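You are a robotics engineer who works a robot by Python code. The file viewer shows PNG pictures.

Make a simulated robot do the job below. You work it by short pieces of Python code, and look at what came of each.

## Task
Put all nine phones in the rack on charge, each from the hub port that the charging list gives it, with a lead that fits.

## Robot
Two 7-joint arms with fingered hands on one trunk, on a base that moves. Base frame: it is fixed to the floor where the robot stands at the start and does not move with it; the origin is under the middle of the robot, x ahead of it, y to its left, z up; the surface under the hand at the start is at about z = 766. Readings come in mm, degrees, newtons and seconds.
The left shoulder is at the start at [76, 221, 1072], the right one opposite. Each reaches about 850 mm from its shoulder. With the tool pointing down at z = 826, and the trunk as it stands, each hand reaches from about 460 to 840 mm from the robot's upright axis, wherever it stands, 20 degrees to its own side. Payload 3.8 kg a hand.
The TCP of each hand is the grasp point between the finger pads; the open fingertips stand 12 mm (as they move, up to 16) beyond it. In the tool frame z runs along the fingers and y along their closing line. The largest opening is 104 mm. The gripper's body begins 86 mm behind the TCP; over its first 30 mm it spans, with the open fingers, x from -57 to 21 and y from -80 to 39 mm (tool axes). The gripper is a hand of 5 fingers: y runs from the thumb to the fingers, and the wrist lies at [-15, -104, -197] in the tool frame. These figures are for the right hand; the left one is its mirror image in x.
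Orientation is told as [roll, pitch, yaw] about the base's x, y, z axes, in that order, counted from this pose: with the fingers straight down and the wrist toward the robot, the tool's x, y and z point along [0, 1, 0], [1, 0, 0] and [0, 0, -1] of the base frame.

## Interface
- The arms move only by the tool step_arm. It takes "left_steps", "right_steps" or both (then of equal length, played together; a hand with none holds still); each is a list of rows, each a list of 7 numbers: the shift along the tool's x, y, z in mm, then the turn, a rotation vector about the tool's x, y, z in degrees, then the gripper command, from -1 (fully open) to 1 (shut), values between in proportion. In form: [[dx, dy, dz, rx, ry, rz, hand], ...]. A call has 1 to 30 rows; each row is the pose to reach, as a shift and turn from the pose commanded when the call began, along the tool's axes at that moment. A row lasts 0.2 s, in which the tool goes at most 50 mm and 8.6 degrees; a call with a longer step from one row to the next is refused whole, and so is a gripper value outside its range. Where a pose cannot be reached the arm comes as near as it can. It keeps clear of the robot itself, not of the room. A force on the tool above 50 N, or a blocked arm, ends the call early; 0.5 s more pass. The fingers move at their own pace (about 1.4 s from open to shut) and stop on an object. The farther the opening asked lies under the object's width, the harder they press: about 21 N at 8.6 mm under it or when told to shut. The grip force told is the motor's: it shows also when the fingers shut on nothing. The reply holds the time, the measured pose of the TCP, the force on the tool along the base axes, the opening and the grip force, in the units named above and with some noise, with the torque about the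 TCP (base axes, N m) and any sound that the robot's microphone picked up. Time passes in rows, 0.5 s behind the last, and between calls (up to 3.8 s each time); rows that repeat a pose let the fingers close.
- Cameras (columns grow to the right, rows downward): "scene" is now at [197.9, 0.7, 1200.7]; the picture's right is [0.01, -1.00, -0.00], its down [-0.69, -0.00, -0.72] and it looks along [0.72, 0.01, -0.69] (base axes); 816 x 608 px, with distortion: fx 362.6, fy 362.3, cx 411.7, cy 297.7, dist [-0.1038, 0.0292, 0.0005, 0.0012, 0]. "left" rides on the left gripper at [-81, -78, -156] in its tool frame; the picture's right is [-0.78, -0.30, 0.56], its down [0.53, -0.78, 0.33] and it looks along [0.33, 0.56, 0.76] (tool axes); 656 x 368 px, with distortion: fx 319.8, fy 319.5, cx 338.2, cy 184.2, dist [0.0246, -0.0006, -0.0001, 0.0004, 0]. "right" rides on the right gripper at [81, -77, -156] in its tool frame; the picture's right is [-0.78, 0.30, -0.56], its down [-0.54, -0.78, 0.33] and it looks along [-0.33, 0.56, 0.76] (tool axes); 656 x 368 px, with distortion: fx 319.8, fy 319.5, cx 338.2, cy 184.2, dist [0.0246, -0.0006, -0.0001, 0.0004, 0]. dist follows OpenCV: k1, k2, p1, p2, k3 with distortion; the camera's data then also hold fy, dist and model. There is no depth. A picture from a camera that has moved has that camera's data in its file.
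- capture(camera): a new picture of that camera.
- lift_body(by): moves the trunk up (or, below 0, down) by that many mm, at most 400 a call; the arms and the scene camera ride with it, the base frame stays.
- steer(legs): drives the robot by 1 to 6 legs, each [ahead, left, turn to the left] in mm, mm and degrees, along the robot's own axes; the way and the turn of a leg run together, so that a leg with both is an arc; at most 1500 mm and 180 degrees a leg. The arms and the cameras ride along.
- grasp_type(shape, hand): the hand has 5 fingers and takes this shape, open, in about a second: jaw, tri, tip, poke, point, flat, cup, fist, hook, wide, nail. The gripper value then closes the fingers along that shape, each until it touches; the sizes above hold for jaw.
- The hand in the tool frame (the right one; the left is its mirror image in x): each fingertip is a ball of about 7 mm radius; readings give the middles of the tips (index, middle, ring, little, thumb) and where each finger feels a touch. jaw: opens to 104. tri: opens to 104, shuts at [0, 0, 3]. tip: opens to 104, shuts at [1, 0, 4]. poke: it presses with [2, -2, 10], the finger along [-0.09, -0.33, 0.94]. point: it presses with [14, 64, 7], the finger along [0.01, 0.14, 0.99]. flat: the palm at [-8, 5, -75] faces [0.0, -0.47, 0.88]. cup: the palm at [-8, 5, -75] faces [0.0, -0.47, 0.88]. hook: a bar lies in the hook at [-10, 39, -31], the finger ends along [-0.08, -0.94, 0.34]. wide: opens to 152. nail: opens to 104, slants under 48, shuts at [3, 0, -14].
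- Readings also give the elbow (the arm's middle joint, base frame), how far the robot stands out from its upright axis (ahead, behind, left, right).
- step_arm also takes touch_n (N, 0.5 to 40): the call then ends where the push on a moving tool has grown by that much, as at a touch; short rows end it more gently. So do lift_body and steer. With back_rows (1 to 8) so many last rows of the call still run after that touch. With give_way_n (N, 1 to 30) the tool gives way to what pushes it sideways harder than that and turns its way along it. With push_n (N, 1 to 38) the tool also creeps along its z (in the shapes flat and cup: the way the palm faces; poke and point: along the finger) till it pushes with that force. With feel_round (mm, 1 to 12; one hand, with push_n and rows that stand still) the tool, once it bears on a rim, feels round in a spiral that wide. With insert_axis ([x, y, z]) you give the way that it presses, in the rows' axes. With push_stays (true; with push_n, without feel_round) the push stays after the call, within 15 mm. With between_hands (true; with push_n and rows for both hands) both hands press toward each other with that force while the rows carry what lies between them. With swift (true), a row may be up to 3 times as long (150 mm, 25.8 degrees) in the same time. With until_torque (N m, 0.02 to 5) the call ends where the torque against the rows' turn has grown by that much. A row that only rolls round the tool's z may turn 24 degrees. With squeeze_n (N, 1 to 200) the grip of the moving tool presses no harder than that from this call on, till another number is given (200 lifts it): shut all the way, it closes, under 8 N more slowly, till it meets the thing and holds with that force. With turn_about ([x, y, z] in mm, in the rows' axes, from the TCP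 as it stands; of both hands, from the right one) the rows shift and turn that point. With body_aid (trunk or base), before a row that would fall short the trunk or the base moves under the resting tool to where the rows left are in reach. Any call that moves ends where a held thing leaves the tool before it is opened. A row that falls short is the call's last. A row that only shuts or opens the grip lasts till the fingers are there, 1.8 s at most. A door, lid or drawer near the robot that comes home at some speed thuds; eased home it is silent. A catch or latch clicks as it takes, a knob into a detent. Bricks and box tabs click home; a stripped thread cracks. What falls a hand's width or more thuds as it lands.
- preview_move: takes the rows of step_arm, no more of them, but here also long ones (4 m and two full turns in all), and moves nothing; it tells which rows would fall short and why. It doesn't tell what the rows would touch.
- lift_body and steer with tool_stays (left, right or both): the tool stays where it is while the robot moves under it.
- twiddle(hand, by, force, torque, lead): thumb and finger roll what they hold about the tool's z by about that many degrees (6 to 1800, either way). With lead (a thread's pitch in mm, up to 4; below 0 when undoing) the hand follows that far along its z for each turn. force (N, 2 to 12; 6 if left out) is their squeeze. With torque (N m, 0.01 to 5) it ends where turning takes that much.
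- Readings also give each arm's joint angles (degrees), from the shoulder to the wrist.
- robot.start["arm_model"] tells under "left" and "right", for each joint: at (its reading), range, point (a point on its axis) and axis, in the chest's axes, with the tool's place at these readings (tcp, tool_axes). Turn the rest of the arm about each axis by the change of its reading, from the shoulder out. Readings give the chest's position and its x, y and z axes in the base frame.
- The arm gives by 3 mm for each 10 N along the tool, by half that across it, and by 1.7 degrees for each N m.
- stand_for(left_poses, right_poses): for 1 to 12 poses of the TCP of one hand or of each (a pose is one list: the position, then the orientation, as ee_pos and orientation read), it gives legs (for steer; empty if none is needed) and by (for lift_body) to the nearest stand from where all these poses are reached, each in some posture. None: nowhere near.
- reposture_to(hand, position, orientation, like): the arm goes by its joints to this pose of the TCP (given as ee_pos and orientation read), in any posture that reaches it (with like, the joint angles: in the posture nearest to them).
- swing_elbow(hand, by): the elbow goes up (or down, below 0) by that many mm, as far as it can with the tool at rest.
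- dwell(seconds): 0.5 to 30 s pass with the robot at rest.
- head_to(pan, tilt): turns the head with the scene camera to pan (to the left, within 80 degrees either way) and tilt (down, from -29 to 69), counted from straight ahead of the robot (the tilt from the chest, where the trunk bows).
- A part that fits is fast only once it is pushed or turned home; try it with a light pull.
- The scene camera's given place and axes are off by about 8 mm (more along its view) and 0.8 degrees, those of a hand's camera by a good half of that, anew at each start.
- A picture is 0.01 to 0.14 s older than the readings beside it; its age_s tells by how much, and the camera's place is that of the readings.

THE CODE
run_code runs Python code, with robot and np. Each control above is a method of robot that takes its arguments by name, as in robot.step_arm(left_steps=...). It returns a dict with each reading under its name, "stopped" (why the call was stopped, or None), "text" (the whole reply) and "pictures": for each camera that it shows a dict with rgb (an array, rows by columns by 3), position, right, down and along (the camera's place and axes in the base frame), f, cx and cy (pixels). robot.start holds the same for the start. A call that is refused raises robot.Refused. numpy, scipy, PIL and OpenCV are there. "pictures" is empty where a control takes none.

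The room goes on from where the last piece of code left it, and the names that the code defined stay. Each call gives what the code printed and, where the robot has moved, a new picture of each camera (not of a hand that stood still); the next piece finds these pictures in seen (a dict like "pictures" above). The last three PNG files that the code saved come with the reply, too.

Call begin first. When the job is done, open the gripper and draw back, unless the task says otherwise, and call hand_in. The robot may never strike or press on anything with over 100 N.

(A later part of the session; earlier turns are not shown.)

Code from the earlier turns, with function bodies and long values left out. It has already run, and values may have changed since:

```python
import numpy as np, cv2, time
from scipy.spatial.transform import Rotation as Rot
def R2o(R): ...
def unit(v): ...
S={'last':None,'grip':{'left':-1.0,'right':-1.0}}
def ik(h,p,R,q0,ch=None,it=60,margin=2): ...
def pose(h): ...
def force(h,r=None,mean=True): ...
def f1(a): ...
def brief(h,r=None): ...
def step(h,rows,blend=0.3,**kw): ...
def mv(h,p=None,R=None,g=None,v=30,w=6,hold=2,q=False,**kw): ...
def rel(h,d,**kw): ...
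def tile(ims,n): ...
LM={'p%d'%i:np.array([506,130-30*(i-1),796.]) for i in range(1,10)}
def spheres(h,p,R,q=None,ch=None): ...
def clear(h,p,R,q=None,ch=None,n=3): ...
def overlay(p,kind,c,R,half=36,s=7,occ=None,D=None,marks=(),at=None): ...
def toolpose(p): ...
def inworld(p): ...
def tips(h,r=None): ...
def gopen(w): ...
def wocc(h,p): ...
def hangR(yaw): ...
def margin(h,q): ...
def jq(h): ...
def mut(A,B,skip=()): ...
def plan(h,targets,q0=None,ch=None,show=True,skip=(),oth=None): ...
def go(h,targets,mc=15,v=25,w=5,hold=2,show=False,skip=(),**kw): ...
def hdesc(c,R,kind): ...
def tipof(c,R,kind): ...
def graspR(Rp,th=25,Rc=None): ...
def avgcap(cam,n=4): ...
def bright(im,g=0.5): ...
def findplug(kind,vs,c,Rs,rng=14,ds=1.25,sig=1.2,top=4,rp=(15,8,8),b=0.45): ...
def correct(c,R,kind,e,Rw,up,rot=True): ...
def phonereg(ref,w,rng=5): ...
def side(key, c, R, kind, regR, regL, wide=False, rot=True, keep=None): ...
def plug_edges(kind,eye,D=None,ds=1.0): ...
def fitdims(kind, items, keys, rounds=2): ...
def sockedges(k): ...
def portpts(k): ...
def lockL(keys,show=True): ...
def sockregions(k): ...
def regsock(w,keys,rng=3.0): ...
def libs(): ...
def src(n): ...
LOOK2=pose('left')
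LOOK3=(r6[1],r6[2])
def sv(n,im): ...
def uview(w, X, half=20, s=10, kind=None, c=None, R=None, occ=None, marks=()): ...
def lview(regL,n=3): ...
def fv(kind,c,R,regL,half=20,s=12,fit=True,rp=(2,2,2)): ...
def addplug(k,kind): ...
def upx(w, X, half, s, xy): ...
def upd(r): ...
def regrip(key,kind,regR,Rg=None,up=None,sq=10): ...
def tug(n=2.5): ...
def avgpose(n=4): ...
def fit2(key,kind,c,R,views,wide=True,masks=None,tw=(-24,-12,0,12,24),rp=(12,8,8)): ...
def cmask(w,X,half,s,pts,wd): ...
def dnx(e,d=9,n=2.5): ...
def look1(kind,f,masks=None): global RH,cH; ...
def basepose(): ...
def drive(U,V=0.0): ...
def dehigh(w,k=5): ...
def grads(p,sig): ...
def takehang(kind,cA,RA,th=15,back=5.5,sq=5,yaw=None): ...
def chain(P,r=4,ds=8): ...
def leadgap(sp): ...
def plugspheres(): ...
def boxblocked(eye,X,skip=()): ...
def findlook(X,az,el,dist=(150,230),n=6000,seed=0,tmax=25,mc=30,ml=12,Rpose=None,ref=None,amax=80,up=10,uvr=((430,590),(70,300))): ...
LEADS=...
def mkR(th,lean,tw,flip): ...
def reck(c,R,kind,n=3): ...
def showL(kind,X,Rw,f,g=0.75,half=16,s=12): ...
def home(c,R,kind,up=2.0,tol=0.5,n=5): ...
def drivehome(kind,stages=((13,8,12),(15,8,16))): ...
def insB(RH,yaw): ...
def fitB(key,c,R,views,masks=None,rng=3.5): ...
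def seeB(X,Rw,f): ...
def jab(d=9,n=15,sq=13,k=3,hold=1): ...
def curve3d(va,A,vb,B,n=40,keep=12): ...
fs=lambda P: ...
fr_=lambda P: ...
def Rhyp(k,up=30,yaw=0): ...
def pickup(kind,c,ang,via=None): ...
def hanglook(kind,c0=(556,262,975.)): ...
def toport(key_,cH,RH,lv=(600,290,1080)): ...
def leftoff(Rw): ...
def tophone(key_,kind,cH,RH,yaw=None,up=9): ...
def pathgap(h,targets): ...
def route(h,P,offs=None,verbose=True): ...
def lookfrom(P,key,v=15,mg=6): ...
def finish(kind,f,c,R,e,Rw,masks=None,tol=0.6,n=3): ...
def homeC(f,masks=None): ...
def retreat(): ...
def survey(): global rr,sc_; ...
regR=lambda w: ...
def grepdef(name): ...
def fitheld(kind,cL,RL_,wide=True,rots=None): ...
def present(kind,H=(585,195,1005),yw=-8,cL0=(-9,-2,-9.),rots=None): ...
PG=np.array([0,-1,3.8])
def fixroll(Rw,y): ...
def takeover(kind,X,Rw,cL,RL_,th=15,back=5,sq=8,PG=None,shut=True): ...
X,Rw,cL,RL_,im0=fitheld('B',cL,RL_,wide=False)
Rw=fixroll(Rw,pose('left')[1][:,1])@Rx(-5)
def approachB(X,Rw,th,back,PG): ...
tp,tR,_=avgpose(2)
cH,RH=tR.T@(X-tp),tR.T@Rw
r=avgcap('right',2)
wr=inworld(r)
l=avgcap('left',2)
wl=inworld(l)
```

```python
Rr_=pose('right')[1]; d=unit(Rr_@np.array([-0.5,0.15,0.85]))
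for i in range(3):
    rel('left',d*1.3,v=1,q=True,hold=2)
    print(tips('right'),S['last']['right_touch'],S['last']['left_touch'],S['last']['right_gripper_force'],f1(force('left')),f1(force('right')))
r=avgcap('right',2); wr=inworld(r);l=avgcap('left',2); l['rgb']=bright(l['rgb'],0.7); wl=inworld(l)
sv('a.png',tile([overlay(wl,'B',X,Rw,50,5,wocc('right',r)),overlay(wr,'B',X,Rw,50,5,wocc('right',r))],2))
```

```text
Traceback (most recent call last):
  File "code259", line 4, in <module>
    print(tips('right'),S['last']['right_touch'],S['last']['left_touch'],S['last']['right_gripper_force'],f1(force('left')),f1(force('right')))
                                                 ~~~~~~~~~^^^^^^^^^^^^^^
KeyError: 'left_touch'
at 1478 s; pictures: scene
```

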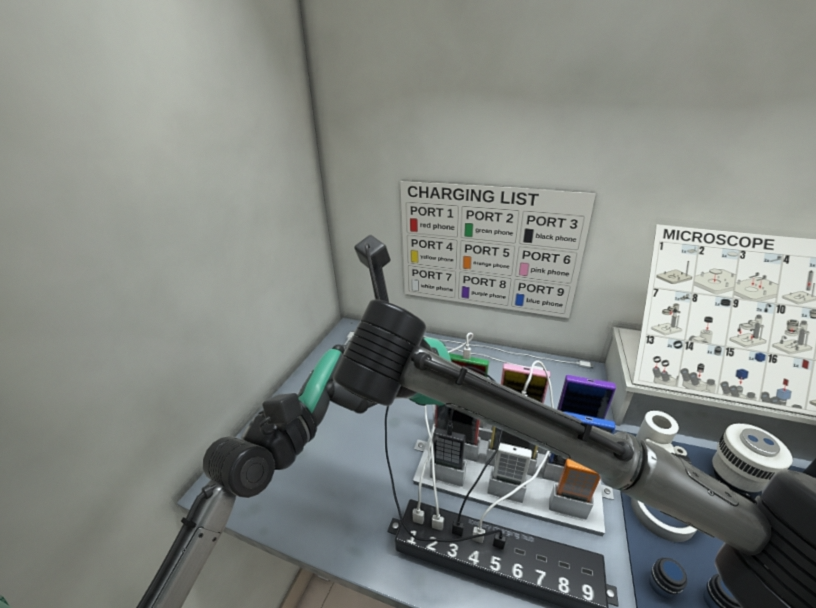

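```python
def st2(): print(tips('right'),S['last'].get('right_touch'),S['last'].get('left_touch'),S['last']['right_gripper_force'],f1(force('left')),f1(force('right')),tips('left'))
st2()
r=avgcap('right',2); wr=inworld(r);l=avgcap('left',2); l['rgb']=bright(l['rgb'],0.7); wl=inworld(l)
sv('a.png',tile([overlay(wl,'B',X,Rw,50,5,wocc('right',r)),overlay(wr,'B',X,Rw,50,5,wocc('right',r))],2))
```

```text
(array([2.2, 8.8, 4.3]), array([  1.1, -10.8,   3.2])) [[1.1, 3.5, 7.0], None, None, None, [-1.0, -6.8, 6.2]] None 5.2 [-0.7 0.3 -1.2] [0.8 -0.4 1.4] (array([ -4.5,   1.5, -14.3]), array([ -2.4,  -9.2, -14.7]))
at 1478 s; pictures: a.png
```

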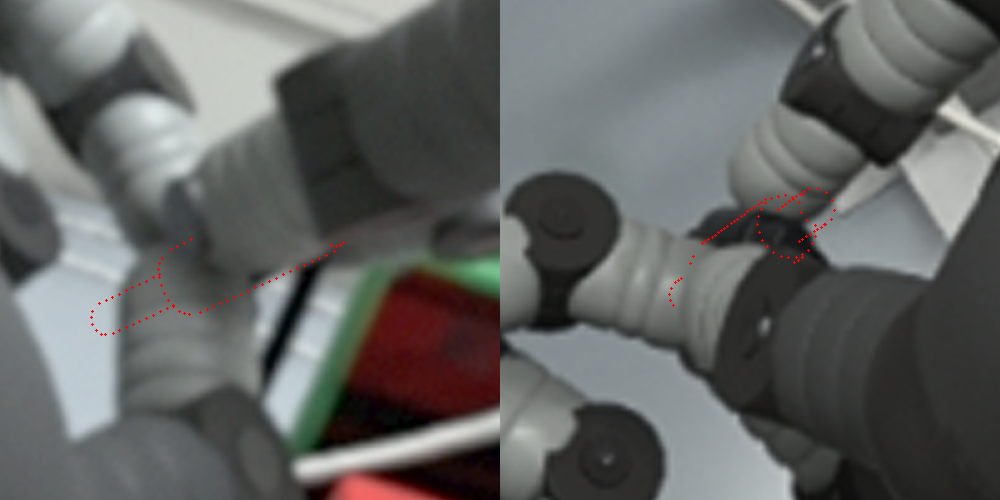

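```python
for i in range(3):
    rel('left',d*1.3,v=1,q=True,hold=2); st2()
r=avgcap('right',2); wr=inworld(r);l=avgcap('left',2); l['rgb']=bright(l['rgb'],0.7); wl=inworld(l)
sv('a.png',tile([overlay(wl,'B',X,Rw,50,5,wocc('right',r)),overlay(wr,'B',X,Rw,50,5,wocc('right',r))],2))
```

```text
(array([1.5, 8.8, 5.7]), array([ -0.2, -10.5,   2.6])) [[0.7, 4.6, 6.9], None, None, None, [-1.6, -5.3, 5.4]] None 2.7 [-0.6 0.9 -0.6] [0.7 -0.6 0.5] (array([ -4.8,   2. , -13.5]), array([ -2.4,  -9.2, -14.9]))
(array([1.5, 8.8, 5.7]), array([ -0.2, -10.5,   2.6])) [[0.7, 5.2, 5.8], None, None, None, [-1.7, -4.4, 4.4]] None 3.1 [-1.1 1.9 0.0] [1.4 -1.7 -0.3] (array([ -4.8,   2. , -13.5]), array([ -2. ,  -7.8, -15. ]))
(array([0.4, 9.2, 4.9]), array([-1.6, -9.7,  3.4])) [[-0.5, 3.7, 6.0], None, None, None, [-1.8, -4.3, 3.0]] None 3.3 [-0.8 1.5 -0.0] [1.0 -1.8 -0.2] (array([ -4.1,   3.1, -13.6]), array([ -2. ,  -7.8, -15. ]))
at 1482 s; pictures: scene, a.png
```

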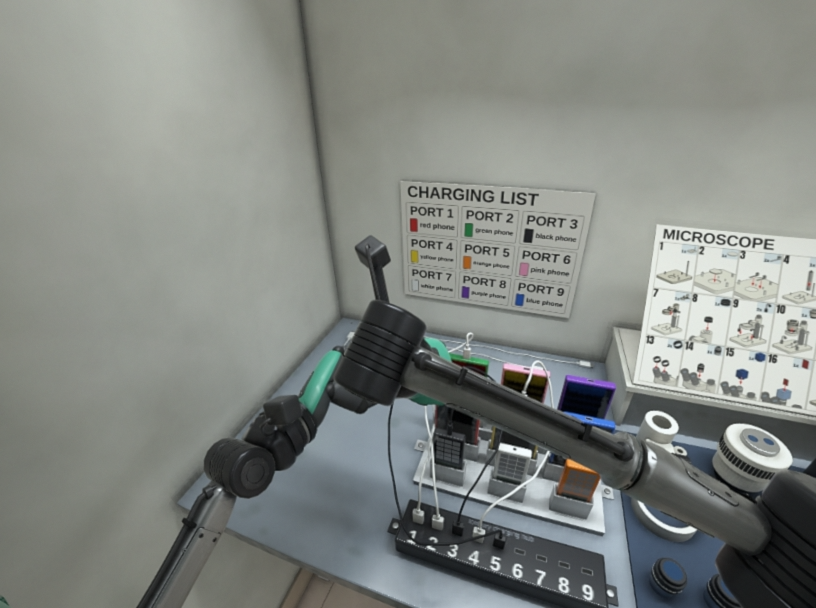

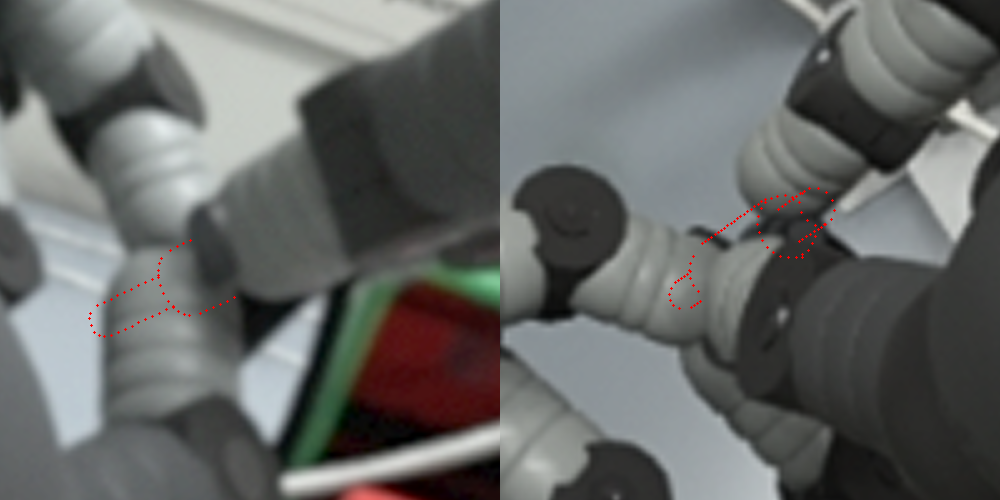

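```python
d2=unit(np.array([-0.45,0.85,-0.15]))
for s_ in (2,2,3):
    rel('left',d2*s_,v=1.5,q=True,hold=1); st2()
rel('left',d2*18,v=5,q=True,hold=2); st2()
r=avgcap('right',2); wr=inworld(r);l=avgcap('left',2); l['rgb']=bright(l['rgb'],0.7); wl=inworld(l)
sv('a.png',tile([overlay(wl,'B',X,Rw,50,5,wocc('right',r)),overlay(wr,'B',X,Rw,50,5,wocc('right',r))],2))
```

```text
(array([1. , 8.9, 4.5]), array([ -1.3, -10.4,   3.4])) [[-0.7, 3.3, 5.8], None, None, None, [-2.2, -3.6, 5.0]] None 3.5 [-0.1 0.5 0.7] [0.7 0.5 -0.4] (array([ -4.8,   3.5, -13.5]), array([ -1.7,  -7.1, -14.8]))
(array([1. , 8.9, 4.5]), array([ -1.3, -10.4,   3.4])) [[-1.4, 3.8, 5.2], None, None, None, [-1.9, -4.1, 4.4]] None 3.0 [-0.3 -0.2 0.3] [-0.7 -0.7 -0.4] (array([ -4.2,   3.2, -13.8]), array([ -0.8,  -6.6, -14.7]))
(array([1. , 8.9, 4.5]), array([ -1.3, -10.4,   3.4])) [[-1.3, 4.5, 6.0], None, None, None, [-2.2, -4.1, 5.4]] None 3.3 [0.2 -0.6 0.9] [-0.7 0.4 0.1] (array([ -4.2,   3.2, -13.8]), array([ -0.8,  -6.6, -14.7]))
(array([1. , 8.9, 4.5]), array([ -1.3, -10.4,   3.4])) [[-1.2, 3.5, 6.0], None, None, None, [-2.1, -4.0, 5.8]] None 3.0 [0.1 -0.2 -0.3] [-0.3 0.5 0.4] (array([ -4.2,   3.2, -13.8]), array([ -0.8,  -6.6, -14.7]))
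at 1486 s; pictures: scene, left, a.png
```

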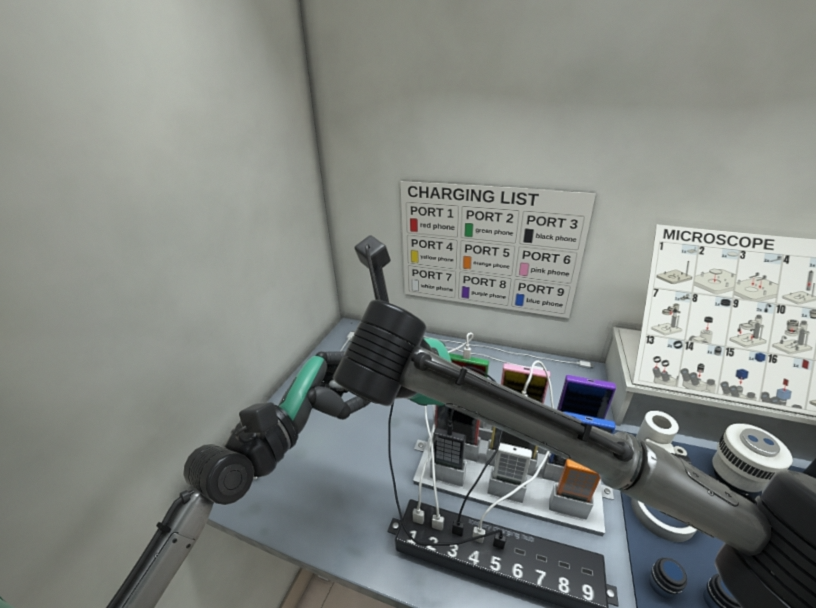

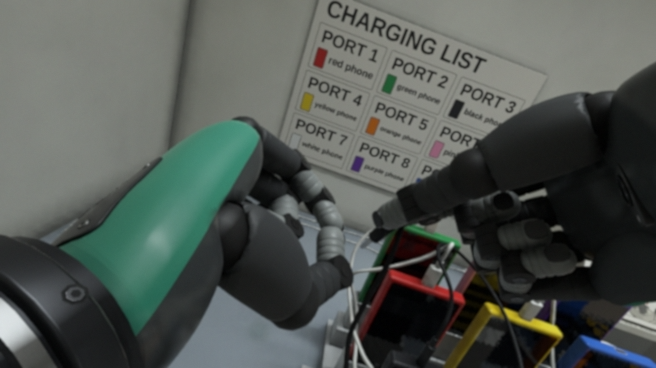

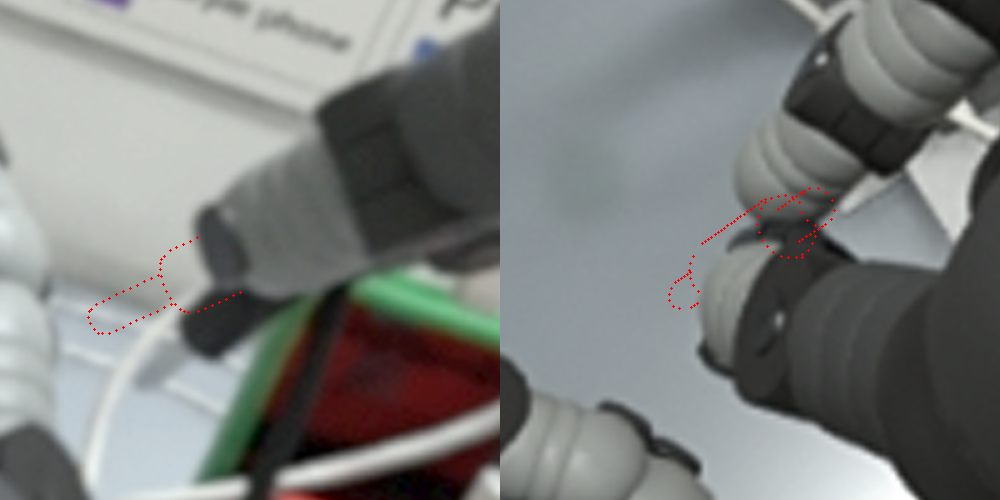

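```python
step('right',[[0,0,0,0,0,0,1]]*4,squeeze_n=6); st2()
def leftview(n=2):
    l=avgcap('left',n); l['rgb']=bright(l['rgb'],0.7); return inworld(l)
tp,tR,r=avgpose(2); occ=wocc('right',r); w1=leftview()
c0=np.array([-1.6,-0.3,5.5]); best=[]
for th in (20,30,40):
    R_=mkR(th,0,0,1); cc=c0+R_[:,0]*5
    Xi,Ri,sc,cs,e=findplug('B',[(w1,occ)],tp+tR@cc,[tR@mkR(th+k,0,0,1) for k in(-4,0,4)],rng=3.5,ds=0.7,top=2,rp=(3,6,6)); best.append((sc,Xi,Ri)); print(round(sc,2),hdesc(tR.T@(Xi-tp),tR.T@Ri,'B'))
sc,Xi,Ri=max(best,key=lambda b:b[0]); sv('a.png',overlay(w1,'B',Xi,Ri,40,8,occ))
```

```text
(array([1. , 8.9, 4.5]), array([ -1.3, -10.4,   3.4])) [[-1.3, 4.0, 6.2], None, None, None, [-2.1, -4.5, 5.3]] None 3.4 [-0.2 -0.1 -0.0] [-0.1 -0.0 0.1] (array([ -4.2,   3.2, -13.8]), array([ -0.8,  -6.6, -14.7]))
1.44 c [-6.2 -2.4 9.1] tip [-12.2 2.6 30.7] theta 15.7 lean 12.5 twist -0.8
1.42 c [-6.2 -3.5 8.5] tip [-12.7 1.3 30.0] theta 16.8 lean 12.1 twist -1.0
1.17 c [-4.2 -0.5 4.5] tip [-19.4 0.0 21.8] theta 41.4 lean 1.3 twist 0.0
at 1487 s; pictures: scene, a.png
```

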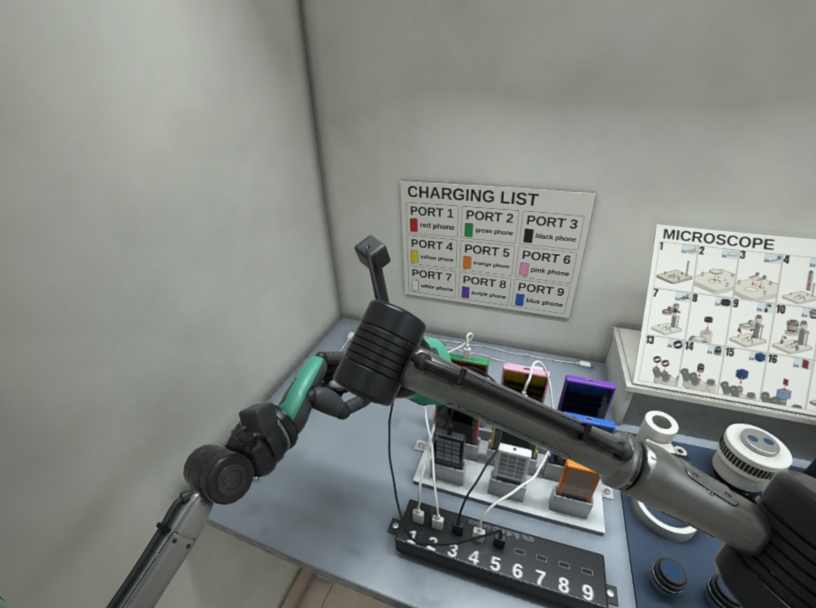

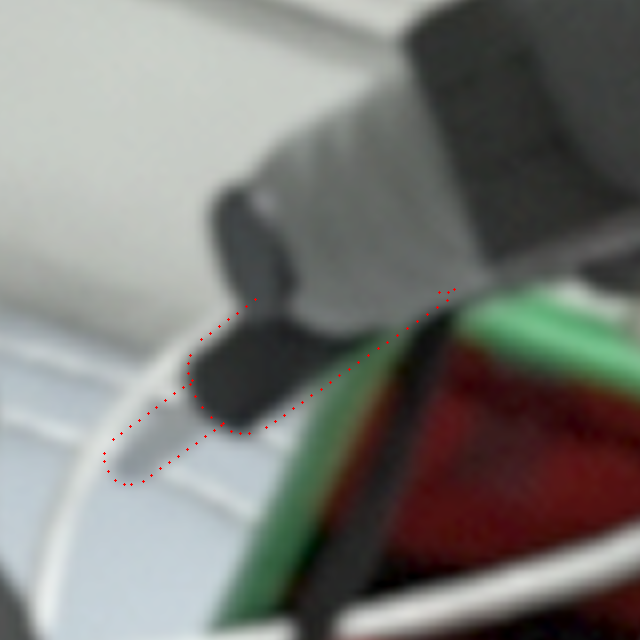

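```python
cH=np.array([-4.8,-0.3,9.5]); RH=mkR(19,4,0,1); key='orange'; T=LM[key]
src('hangR'); src('gori'); src('mkR')
def handfor(kind,cH,RH,tipw,yaw):
    Rt=hangR(yaw)@RH.T; return tipw-Rt@tipof(cH,RH,kind),Rt
for yaw in range(-180,180,15):
    p,R=handfor('B',cH,RH,T+[0,0,-3],yaw); q,e=ik('right',p,R,np.array([40,0,-30,110,20,-60,100.]))
    o=R2o(R)
    if -60<o[2]<90: print(yaw,f1(o),np.round(q),round(e,1),round(margin('right',q)),clear('right',p,R,q,n=2),mut(spheres('right',p,R,q),{k:chain(v) for k,v in LEADS.items()}))
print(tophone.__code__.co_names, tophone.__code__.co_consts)
```

```text
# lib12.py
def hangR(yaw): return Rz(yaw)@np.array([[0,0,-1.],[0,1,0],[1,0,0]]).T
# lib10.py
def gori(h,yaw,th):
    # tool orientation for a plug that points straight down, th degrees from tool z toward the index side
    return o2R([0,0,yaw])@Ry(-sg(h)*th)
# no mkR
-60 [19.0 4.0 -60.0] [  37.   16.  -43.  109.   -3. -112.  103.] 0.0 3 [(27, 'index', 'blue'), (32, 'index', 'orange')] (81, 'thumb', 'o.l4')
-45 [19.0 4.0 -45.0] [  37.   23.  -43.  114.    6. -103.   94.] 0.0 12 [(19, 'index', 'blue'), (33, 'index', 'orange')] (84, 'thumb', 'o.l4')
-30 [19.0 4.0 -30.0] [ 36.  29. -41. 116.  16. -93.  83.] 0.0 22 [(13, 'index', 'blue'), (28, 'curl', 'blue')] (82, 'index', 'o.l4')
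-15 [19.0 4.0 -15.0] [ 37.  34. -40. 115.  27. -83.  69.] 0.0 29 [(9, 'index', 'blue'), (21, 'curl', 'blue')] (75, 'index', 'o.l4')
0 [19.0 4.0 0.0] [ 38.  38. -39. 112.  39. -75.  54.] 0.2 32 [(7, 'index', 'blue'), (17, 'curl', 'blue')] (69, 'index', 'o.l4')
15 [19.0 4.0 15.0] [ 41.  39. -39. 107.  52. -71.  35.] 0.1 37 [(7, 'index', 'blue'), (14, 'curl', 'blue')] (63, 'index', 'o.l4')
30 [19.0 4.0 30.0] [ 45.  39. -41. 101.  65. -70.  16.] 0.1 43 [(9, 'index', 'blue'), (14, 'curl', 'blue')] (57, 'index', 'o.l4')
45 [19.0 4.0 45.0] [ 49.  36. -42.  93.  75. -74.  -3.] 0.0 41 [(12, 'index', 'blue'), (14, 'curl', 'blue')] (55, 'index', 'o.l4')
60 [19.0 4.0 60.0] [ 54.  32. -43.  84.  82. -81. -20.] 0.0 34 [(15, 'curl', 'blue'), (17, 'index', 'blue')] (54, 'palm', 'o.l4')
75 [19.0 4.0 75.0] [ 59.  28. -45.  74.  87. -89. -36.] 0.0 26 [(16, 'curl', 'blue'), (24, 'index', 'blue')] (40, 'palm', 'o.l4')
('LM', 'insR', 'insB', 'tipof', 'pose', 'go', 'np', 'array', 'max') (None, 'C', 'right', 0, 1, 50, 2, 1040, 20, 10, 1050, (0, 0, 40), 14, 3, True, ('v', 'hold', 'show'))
at 1487 s; pictures: none, as the robot has not moved
```

```python
p,R=handfor('B',cH,RH,T+[0,0,45],-30); p0,R0_=pose('right')
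Rm=R0_@Rot.from_rotvec(Rot.from_matrix(R0_.T@R).as_rotvec()*0.5).as_matrix()
W=[(np.array([520,90,1025.]),Rm),(np.array([530,-50,1000.]),R),(p,R)]
print(pathgap('right',W)); plan('right',W)
go('right',W[0],v=10,hold=0); st2(); go('right',W[1],v=10,hold=0); go('right',W[2],v=8,hold=3); st2()
```

```text
76
[520.0 90.0 1025.0] q [  72   13  -72  118   33 -110  134] e0/0 el [ 406 -262 1093] thumb-o.thumb:44 index-pl_red:99 index-pl_black:104 
[530.0 -50.0 1000.0] q [  71   40  -70  131   40 -102  114] e0/0 el [ 360 -388 1109] index-pl_yellow:123 index-orange:124 index-blue:125 
[608.1 -93.7 964.3] q [ 69  44 -70 118  39 -87 103] e0/0 el [ 343 -407 1108] index-blue:47 curl-blue:68 index-purple:70 
(array([1. , 8.9, 4.5]), array([ -1.3, -10.4,   3.4])) [[-0.7, 4.1, 6.2], None, None, None, [-1.7, -3.1, 5.6]] None 2.7 [0.5 -0.2 0.2] [1.3 0.0 -0.5] (array([ -4.2,   3.2, -13.8]), array([ -0.8,  -6.6, -14.7]))
(array([1. , 8.9, 4.5]), array([ -1.3, -10.4,   3.4])) [[-1.1, 4.4, 5.3], None, None, None, [-2.5, -3.8, 4.9]] None 3.4 [0.1 -0.5 0.0] [0.1 -0.3 -0.2] (array([ -4.2,   3.2, -13.8]), array([ -0.8,  -6.6, -14.7]))
at 1497 s; pictures: scene, right
```

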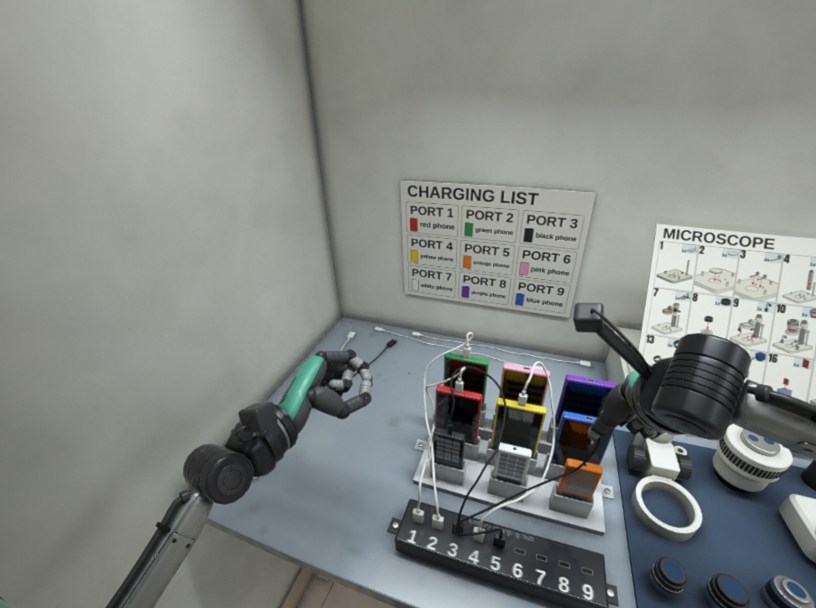

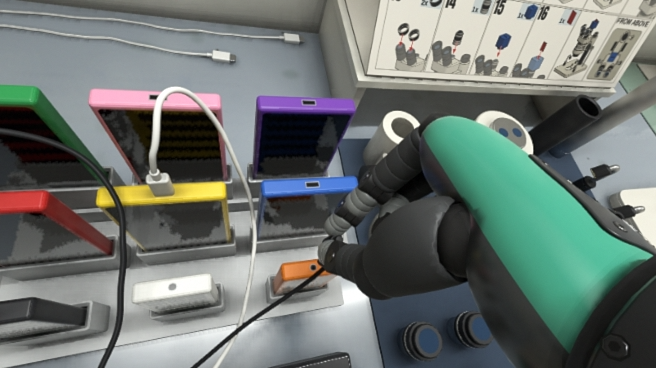

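```python
sc_=avgcap('scene',3); im=sc_['rgb'][470:590,400:600]; sv('a.png',cv2.resize(bright(im,0.6),None,fx=5,fy=5,interpolation=cv2.INTER_CUBIC))
pf,Rf_=handfor('B',cH,RH,T+[0,0,3],-30); qf=ik('right',pf,Rf_,jq('right'))[0]
resA=findlook(T+[0,0,8],(95,128),(16,36),dist=(130,300),ref=LOOK2,amax=90,ml=18,Rpose=(pf,Rf_,qf))
print(); resB=findlook(T+[0,0,8],(158,195),(12,32),dist=(130,280),ref=LOOK3,amax=90,ml=18,Rpose=(pf,Rf_,qf))
```

```text
117 [633.8 -63.3 965.9] [14.8 -48.9 -78.7] [ 34  25 -39  95 102 -32 -71] uv [469. 271.] d 219 az 127 el 26 arm 31 lead 36
118 [665.2 -62.0 988.4] [42.6 -33.2 -91.5] [ 45  30 -51 100  70 -24 -55] uv [549. 188.] d 200 az 127 el 30 arm 30 lead 32
124 [632.7 -54.1 964.0] [2.3 -42.2 -69.5] [ 41  30 -45  95  96 -34 -52] uv [455. 262.] d 236 az 125 el 33 arm 40 lead 34
129 [667.9 -84.9 1000.2] [53.4 -37.5 -115.7] [  41   16  -35   84  106  -46 -108] uv [582. 196.] d 187 az 111 el 25 arm 26 lead 25
130 [662.3 -76.4 997.8] [40.0 -37.9 -106.4] [ 44  21 -39  86 103 -45 -91] uv [558. 224.] d 209 az 113 el 31 arm 29 lead 29

91 [645.6 -12.7 972.3] [38.0 -39.3 -48.3] [  8  -1 -29 115 -18 -35 -12] uv [563. 165.] d 184 az 160 el 27 arm 34 lead 41
95 [620.9 -20.3 965.7] [25.6 -52.0 -40.3] [ -3  -5 -25 116 -14 -19 -10] uv [530. 225.] d 200 az 164 el 21 arm 32 lead 48
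95 [638.2 -24.7 950.0] [7.3 -47.9 -26.0] [  2  -6 -24 113 -10 -27  -3] uv [516. 241.] d 190 az 162 el 29 arm 50 lead 38
97 [622.3 -23.9 942.6] [7.2 -54.8 -24.3] [ -5  -9 -23 113 -10 -14  -6] uv [496. 233.] d 194 az 165 el 20 arm 50 lead 37
99 [610.1 -34.4 954.6] [28.7 -52.1 -53.0] [  3   9 -30 116  -2 -16  -9] uv [480. 226.] d 212 az 159 el 15 arm 32 lead 45
at 1497 s; pictures: a.png
```

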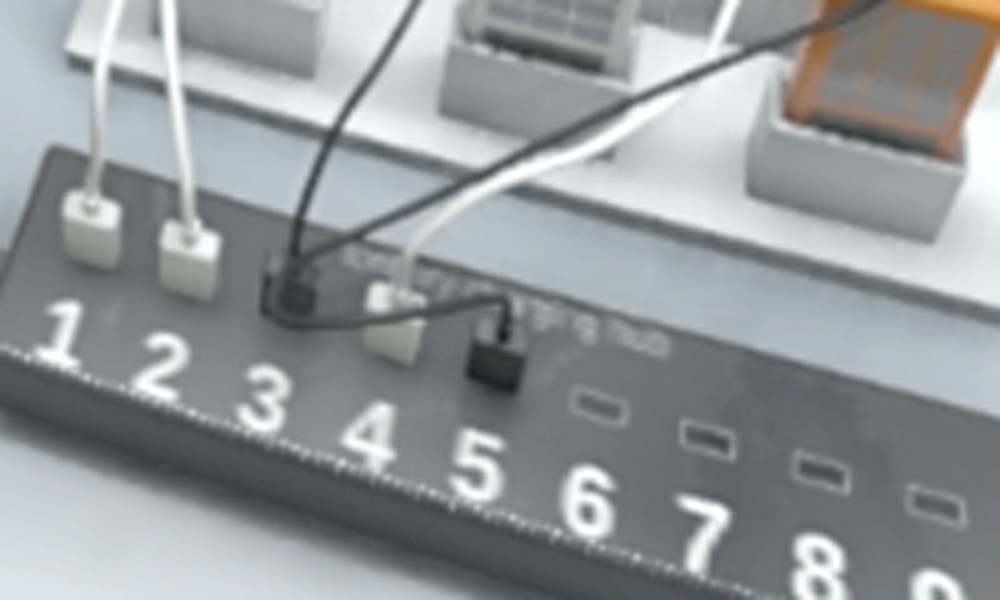

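```python
LEADS['l5']=np.array([[506,6,835],[480,50,850],[490,55,850],[550,-20,880],[600,-88,925.]])
p,R=handfor('B',cH,RH,T+[0,0,11],-30); go('right',(p,R),v=6,hold=3,mc=8)
step('left',[[0,0,0,0,0,0,gopen(27)]]*2,squeeze_n=200)
PA=resA[0][1:3]; PB=resB[0][1:3]
fB,wB=lookfrom(PB,key); fA,wA=lookfrom(PA,key)
c_,R_,e,Rw,im=fitB(key,cH,RH,[wA,wB]); sv('a.png',im)
```

```text
route via [] lead gap 35 clear 34
left lock [0.7 -0.1 1.3] 0.75
route via [] lead gap 36 clear 31
left lock [-0.7 -1.1 0.9] 0.72
tip-socket [6.0 -1.2 5.7] tilt [3.2 1.2] [1.0 1.4] seen-reck [5.9 -1.3 -6.1] | c [-6.0 5.0 15.2] tip [-12.4 7.5 37.2] theta 16.1 lean 6.1 twist -0.3 F [0.1 0.2 0.2]
at 1509 s; pictures: scene, right, left, a.png
```

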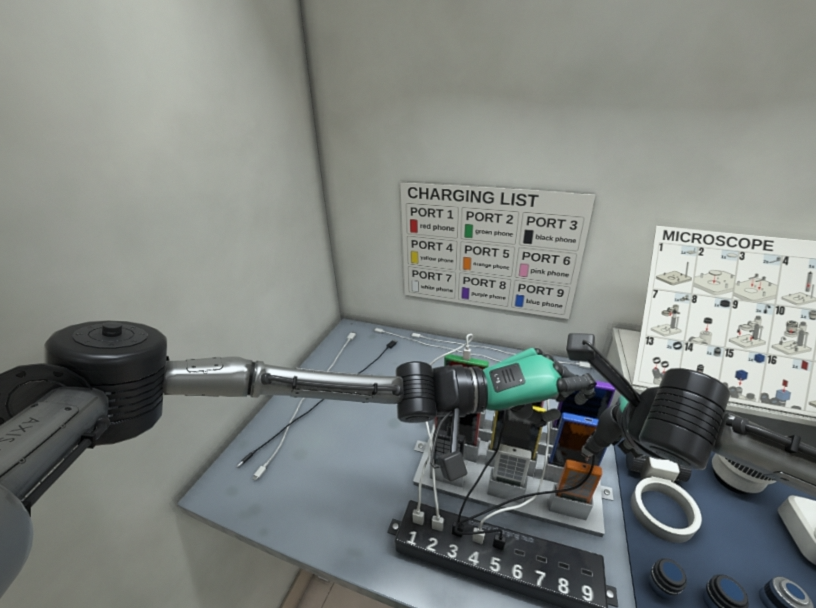

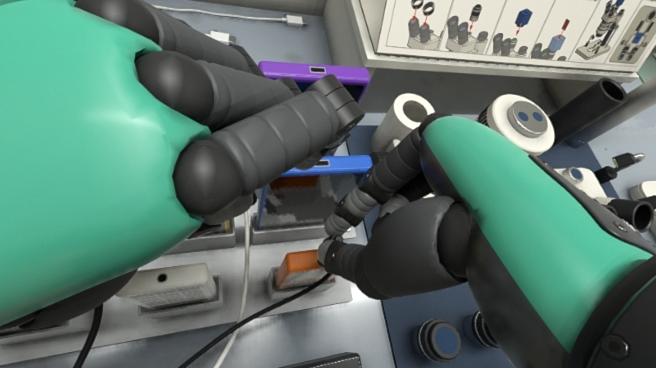

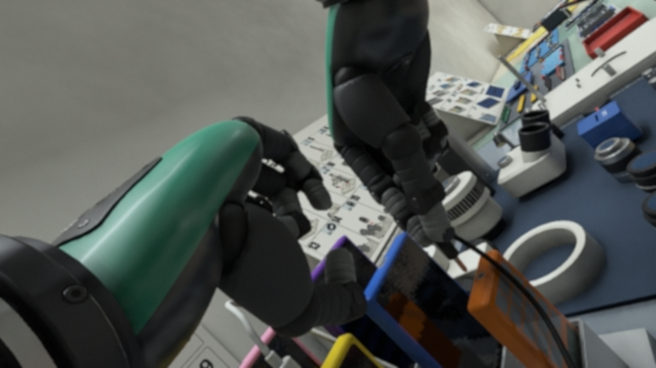

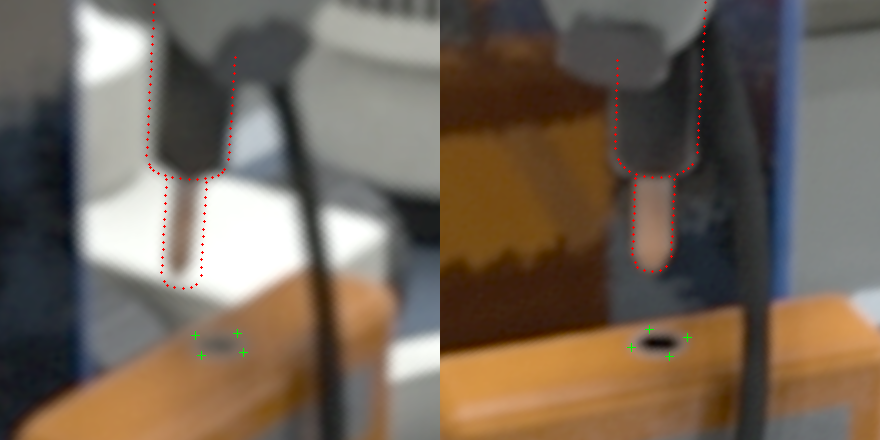

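```python
cH,RH=c_,R_
correct(cH,RH,'B',e,Rw,5)
wA=lview(fA,4); fB,wB=lookfrom(PB,key)
c_,R_,e,Rw,im=fitB(key,cH,RH,[wA,wB],rng=2.5); sv('a.png',im)
```

```text
route via [] lead gap 41 clear 30
left lock [0.2 0.1 0.3] 0.77
tip-socket [0.3 0.6 4.3] tilt [2.3 -0.5] [1.4 1.9] seen-reck [0.1 0.2 -0.3] | c [-6.2 4.1 15.6] tip [-12.3 7.5 37.5] theta 15.5 lean 8.3 twist -0.3 F [-0.0 -0.1 0.0]
at 1513 s; pictures: scene, right, left, a.png
```

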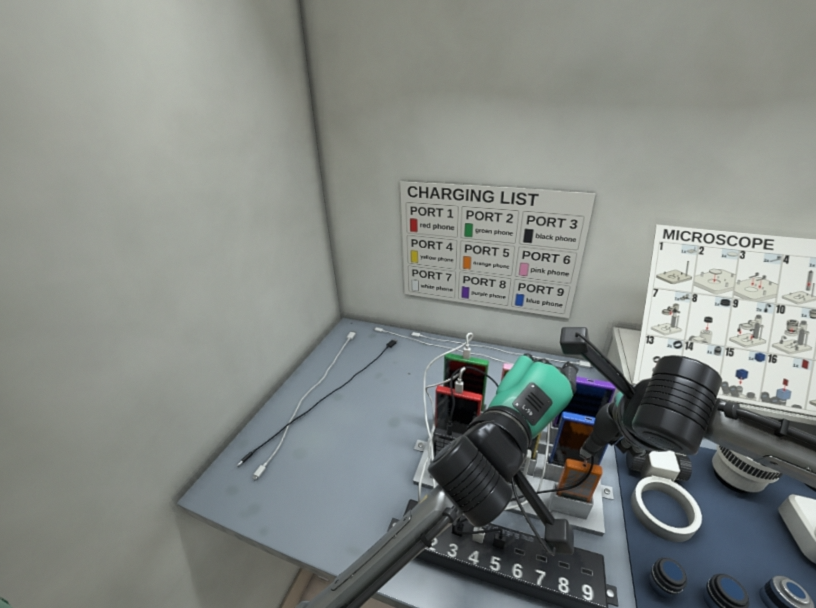

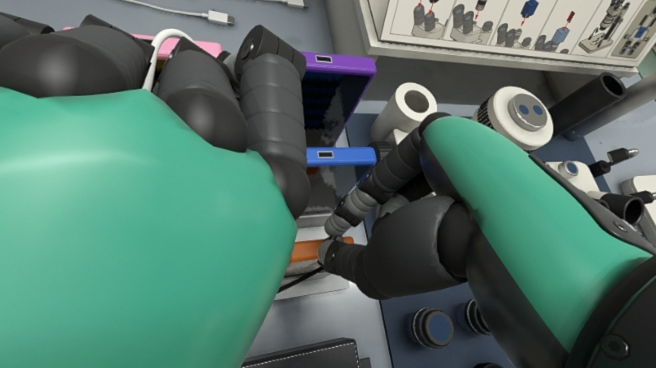

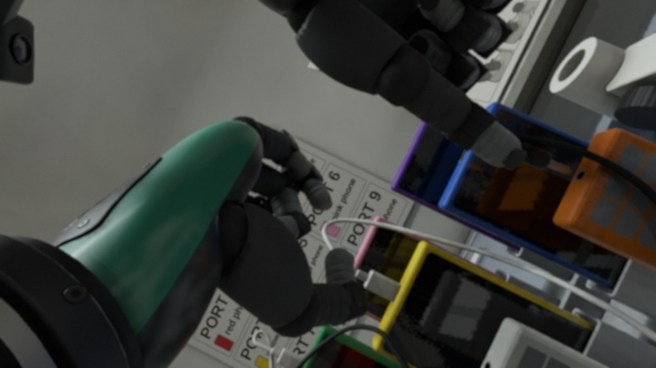

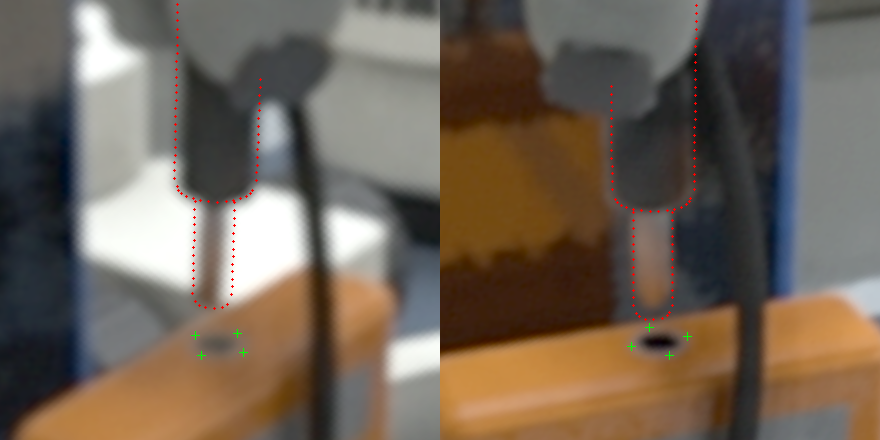

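```python
cH,RH=c_,R_
correct(cH,RH,'B',e+[0,0.1,0],Rw,1.8,rot=False)
w=lview(fB,4); c_,R_,e,Rw,im=fitB(key,cH,RH,[w],rng=2); sv('a.png',im)
```

```text
tip-socket [-0.2 -0.1 1.8] tilt [2.3 -0.3] [0.0] seen-reck [-0.2 -0.3 -0.2] | c [-6.7 4.1 15.7] tip [-12.7 7.4 37.6] theta 15.3 lean 8.3 twist -0.4 F [-0.4 0.1 -0.1]
at 1514 s; pictures: scene, a.png
```

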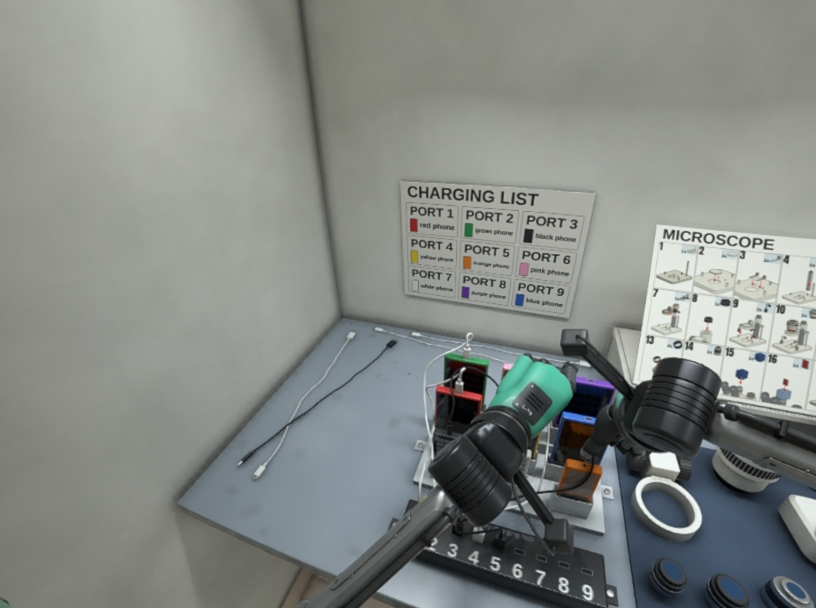

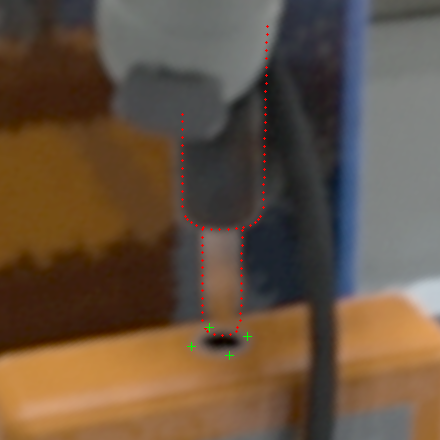

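```python
cH,RH=c_,R_
r=rel('right',[0,0,-6],v=1.5,q=True,hold=2,touch_n=2.5); st2(); print(S['last'].get('stopped'))
w=lview(fB,4); c_,R_,e,Rw,im=fitB(key,cH,RH,[w],rng=2); sv('a.png',im)
```

```text
(array([1. , 8.9, 4.5]), array([ -1.3, -10.4,   3.4])) [[-1.3, 4.1, 6.0], None, None, None, [-1.8, -3.4, 4.7]] None 2.7 [-0.1 -0.2 0.2] [0.3 -0.1 0.8] (array([ -2.1,  20.9, -13.2]), array([ -2.6, -21.3, -14.7]))
None
tip-socket [-0.0 1.0 -2.2] tilt [4.6 5.0] [0.0] seen-reck [0.8 1.8 0.3] | c [-7.0 4.2 15.4] tip [-10.7 7.2 37.9] theta 9.4 lean 7.6 twist -1.2 F [0.3 -0.1 0.8]
at 1516 s; pictures: scene, right, a.png
```

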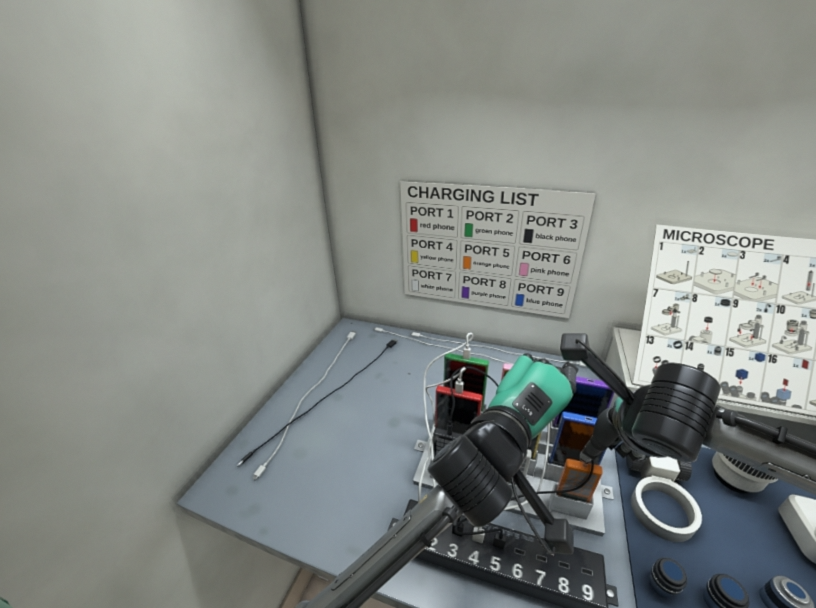

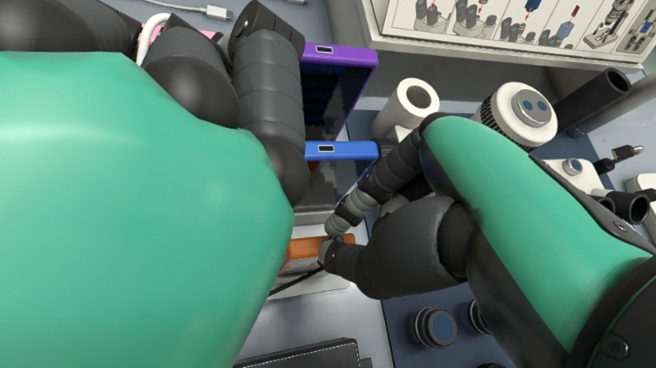

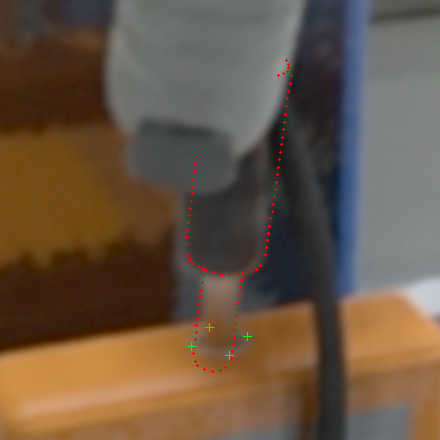

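```python
r=rel('right',[0,0.7,-6.5],v=1.5,q=True,hold=2,touch_n=4); st2(); print(S['last'].get('stopped'))
w=lview(fB,4); sv('a.png',uview(w,T+[0,0,14],22,10,'B',T+[0,0,14],hangR(0),wocc('right',S['last']),portpts(key)))
```

```text
R p [603.8 -92.7 921.6] o [16.2 6.1 -30.3] F [-0.7 0.1 1.9] gap 0.0 gf 5.7 {'right_touch': [[0.1, 2.8, 6.1], None, None, None, [-1.6, -5.4, 4.9]], "right joints allow a turn about the tool's z of": [90.0, -70.0], 'stopped in row 4 (right hand)': "the force on the tool changed by as much as was asked; the commanded pose now lies on the row's line, as far along as the tool got"} STOP stopped in row 4 (right hand): the force on the tool changed by as much as was asked; the commanded pose now lies on the row's line, as far along as the tool got
(array([1.8, 7.5, 5.4]), array([ -0.6, -10.2,   3.5])) [[0.1, 2.8, 6.1], None, None, None, [-1.6, -5.4, 4.9]] None 5.7 [0.2 0.1 1.0] [-0.7 0.1 1.9] (array([ -2.1,  20.9, -13.2]), array([ -2.6, -21.3, -14.7]))
stopped in row 4 (right hand): the force on the tool changed by as much as was asked; the commanded pose now lies on the row's line, as far along as the tool got
Traceback (most recent call last):
  File "code271", line 2, in <module>
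    w=lview(fB,4); sv('a.png',uview(w,T+[0,0,14],22,10,'B',T+[0,0,14],hangR(0),wocc('right',S['last']),portpts(key)))
                                                                               ~~~~^^^^^^^^^^^^^^^^^^^
KeyError: 'cam'
at 1517 s; pictures: scene
```

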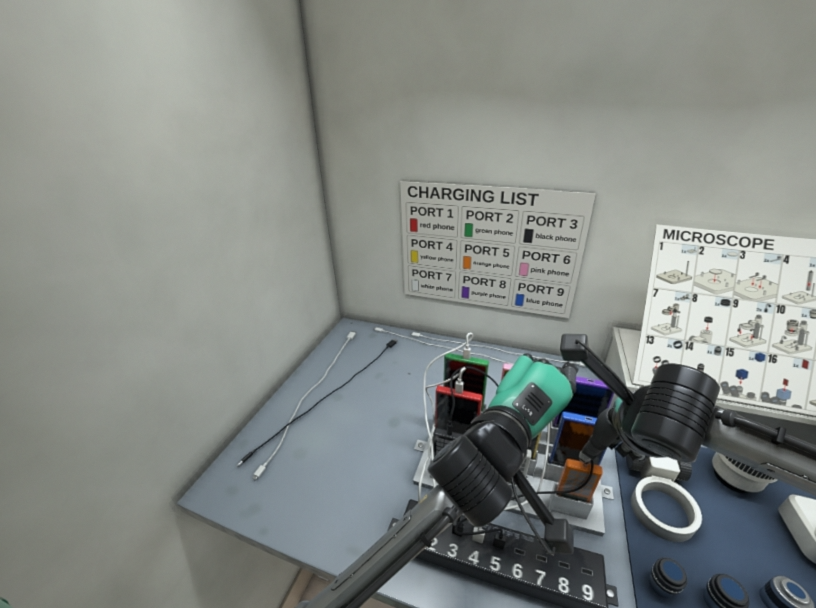

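```python
src('uview')
def lookS(f,key,half=22,s=10,dz=14):
    w=lview(f,4); return uview(w,LM[key]+[0,0,dz],half,s,pts=portpts(key))
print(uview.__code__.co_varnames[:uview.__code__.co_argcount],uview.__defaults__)
sv('a.png',lookS(fB,key))
```

```text
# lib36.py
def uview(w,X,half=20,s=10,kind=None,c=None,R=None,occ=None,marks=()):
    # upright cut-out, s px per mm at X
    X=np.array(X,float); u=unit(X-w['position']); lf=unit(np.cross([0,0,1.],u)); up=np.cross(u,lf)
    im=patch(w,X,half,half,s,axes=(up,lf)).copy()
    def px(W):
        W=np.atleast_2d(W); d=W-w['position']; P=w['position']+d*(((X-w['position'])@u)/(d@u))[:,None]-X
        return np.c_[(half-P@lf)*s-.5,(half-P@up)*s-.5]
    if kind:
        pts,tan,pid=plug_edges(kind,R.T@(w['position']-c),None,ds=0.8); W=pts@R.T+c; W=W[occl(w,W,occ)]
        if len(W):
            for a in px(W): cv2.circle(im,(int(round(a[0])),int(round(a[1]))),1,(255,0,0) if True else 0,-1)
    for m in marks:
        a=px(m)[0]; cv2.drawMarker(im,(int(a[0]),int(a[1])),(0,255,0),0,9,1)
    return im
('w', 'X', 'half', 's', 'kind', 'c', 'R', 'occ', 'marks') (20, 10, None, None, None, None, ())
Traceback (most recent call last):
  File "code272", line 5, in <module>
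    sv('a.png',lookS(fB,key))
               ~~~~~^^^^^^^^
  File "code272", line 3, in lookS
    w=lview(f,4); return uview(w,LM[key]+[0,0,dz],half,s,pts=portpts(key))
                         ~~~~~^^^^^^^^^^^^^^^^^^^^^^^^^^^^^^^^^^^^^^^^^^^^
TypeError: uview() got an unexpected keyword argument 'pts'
at 1517 s; pictures: none, as the robot has not moved
```

```python
def lookS(f,key,half=22,s=10,dz=14):
    w=lview(f,4); return uview(w,LM[key]+[0,0,dz],half,s,marks=portpts(key))
sv('a.png',lookS(fB,key)); st2()
```

```text
(array([1.8, 7.5, 5.4]), array([ -0.6, -10.2,   3.5])) [[0.1, 2.8, 6.1], None, None, None, [-1.6, -5.4, 4.9]] None 5.7 [0.2 0.1 1.0] [-0.7 0.1 1.9] (array([ -2.1,  20.9, -13.2]), array([ -2.6, -21.3, -14.7]))
at 1517 s; pictures: a.png
```

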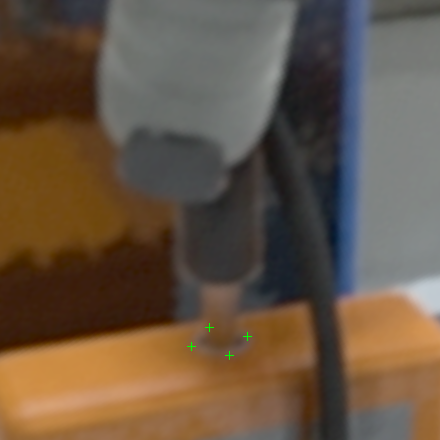

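```python
r=rel('right',[0,0,-6],v=2,q=True,hold=1,touch_n=4.5,squeeze_n=7); st2(); print(pose('right')[0])
sv('a.png',lookS(fB,key))
```

```text
R p [604.2 -91.6 920.7] o [16.5 5.9 -30.3] F [0.5 0.4 2.5] gap 0.0 gf 7.3 {'right_touch': [[-0.1, 3.4, 5.4], None, None, None, [-0.1, -4.3, 5.2]], "right joints allow a turn about the tool's z of": [90.0, -70.0], 'stopped in row 4 (right hand)': "the force on the tool changed by as much as was asked; the commanded pose now lies on the row's line, as far along as the tool got"} STOP stopped in row 4 (right hand): the force on the tool changed by as much as was asked; the commanded pose now lies on the row's line, as far along as the tool got
(array([0.8, 7.3, 5.2]), array([ -0.6, -10.2,   3.5])) [[-0.1, 3.4, 5.4], None, None, None, [-0.1, -4.3, 5.2]] None 7.3 [0.5 1.3 0.0] [0.5 0.4 2.5] (array([ -2.1,  20.9, -13.2]), array([ -2.6, -21.3, -14.7]))
[604.19 -91.64 920.7 ]
at 1519 s; pictures: scene, a.png
```

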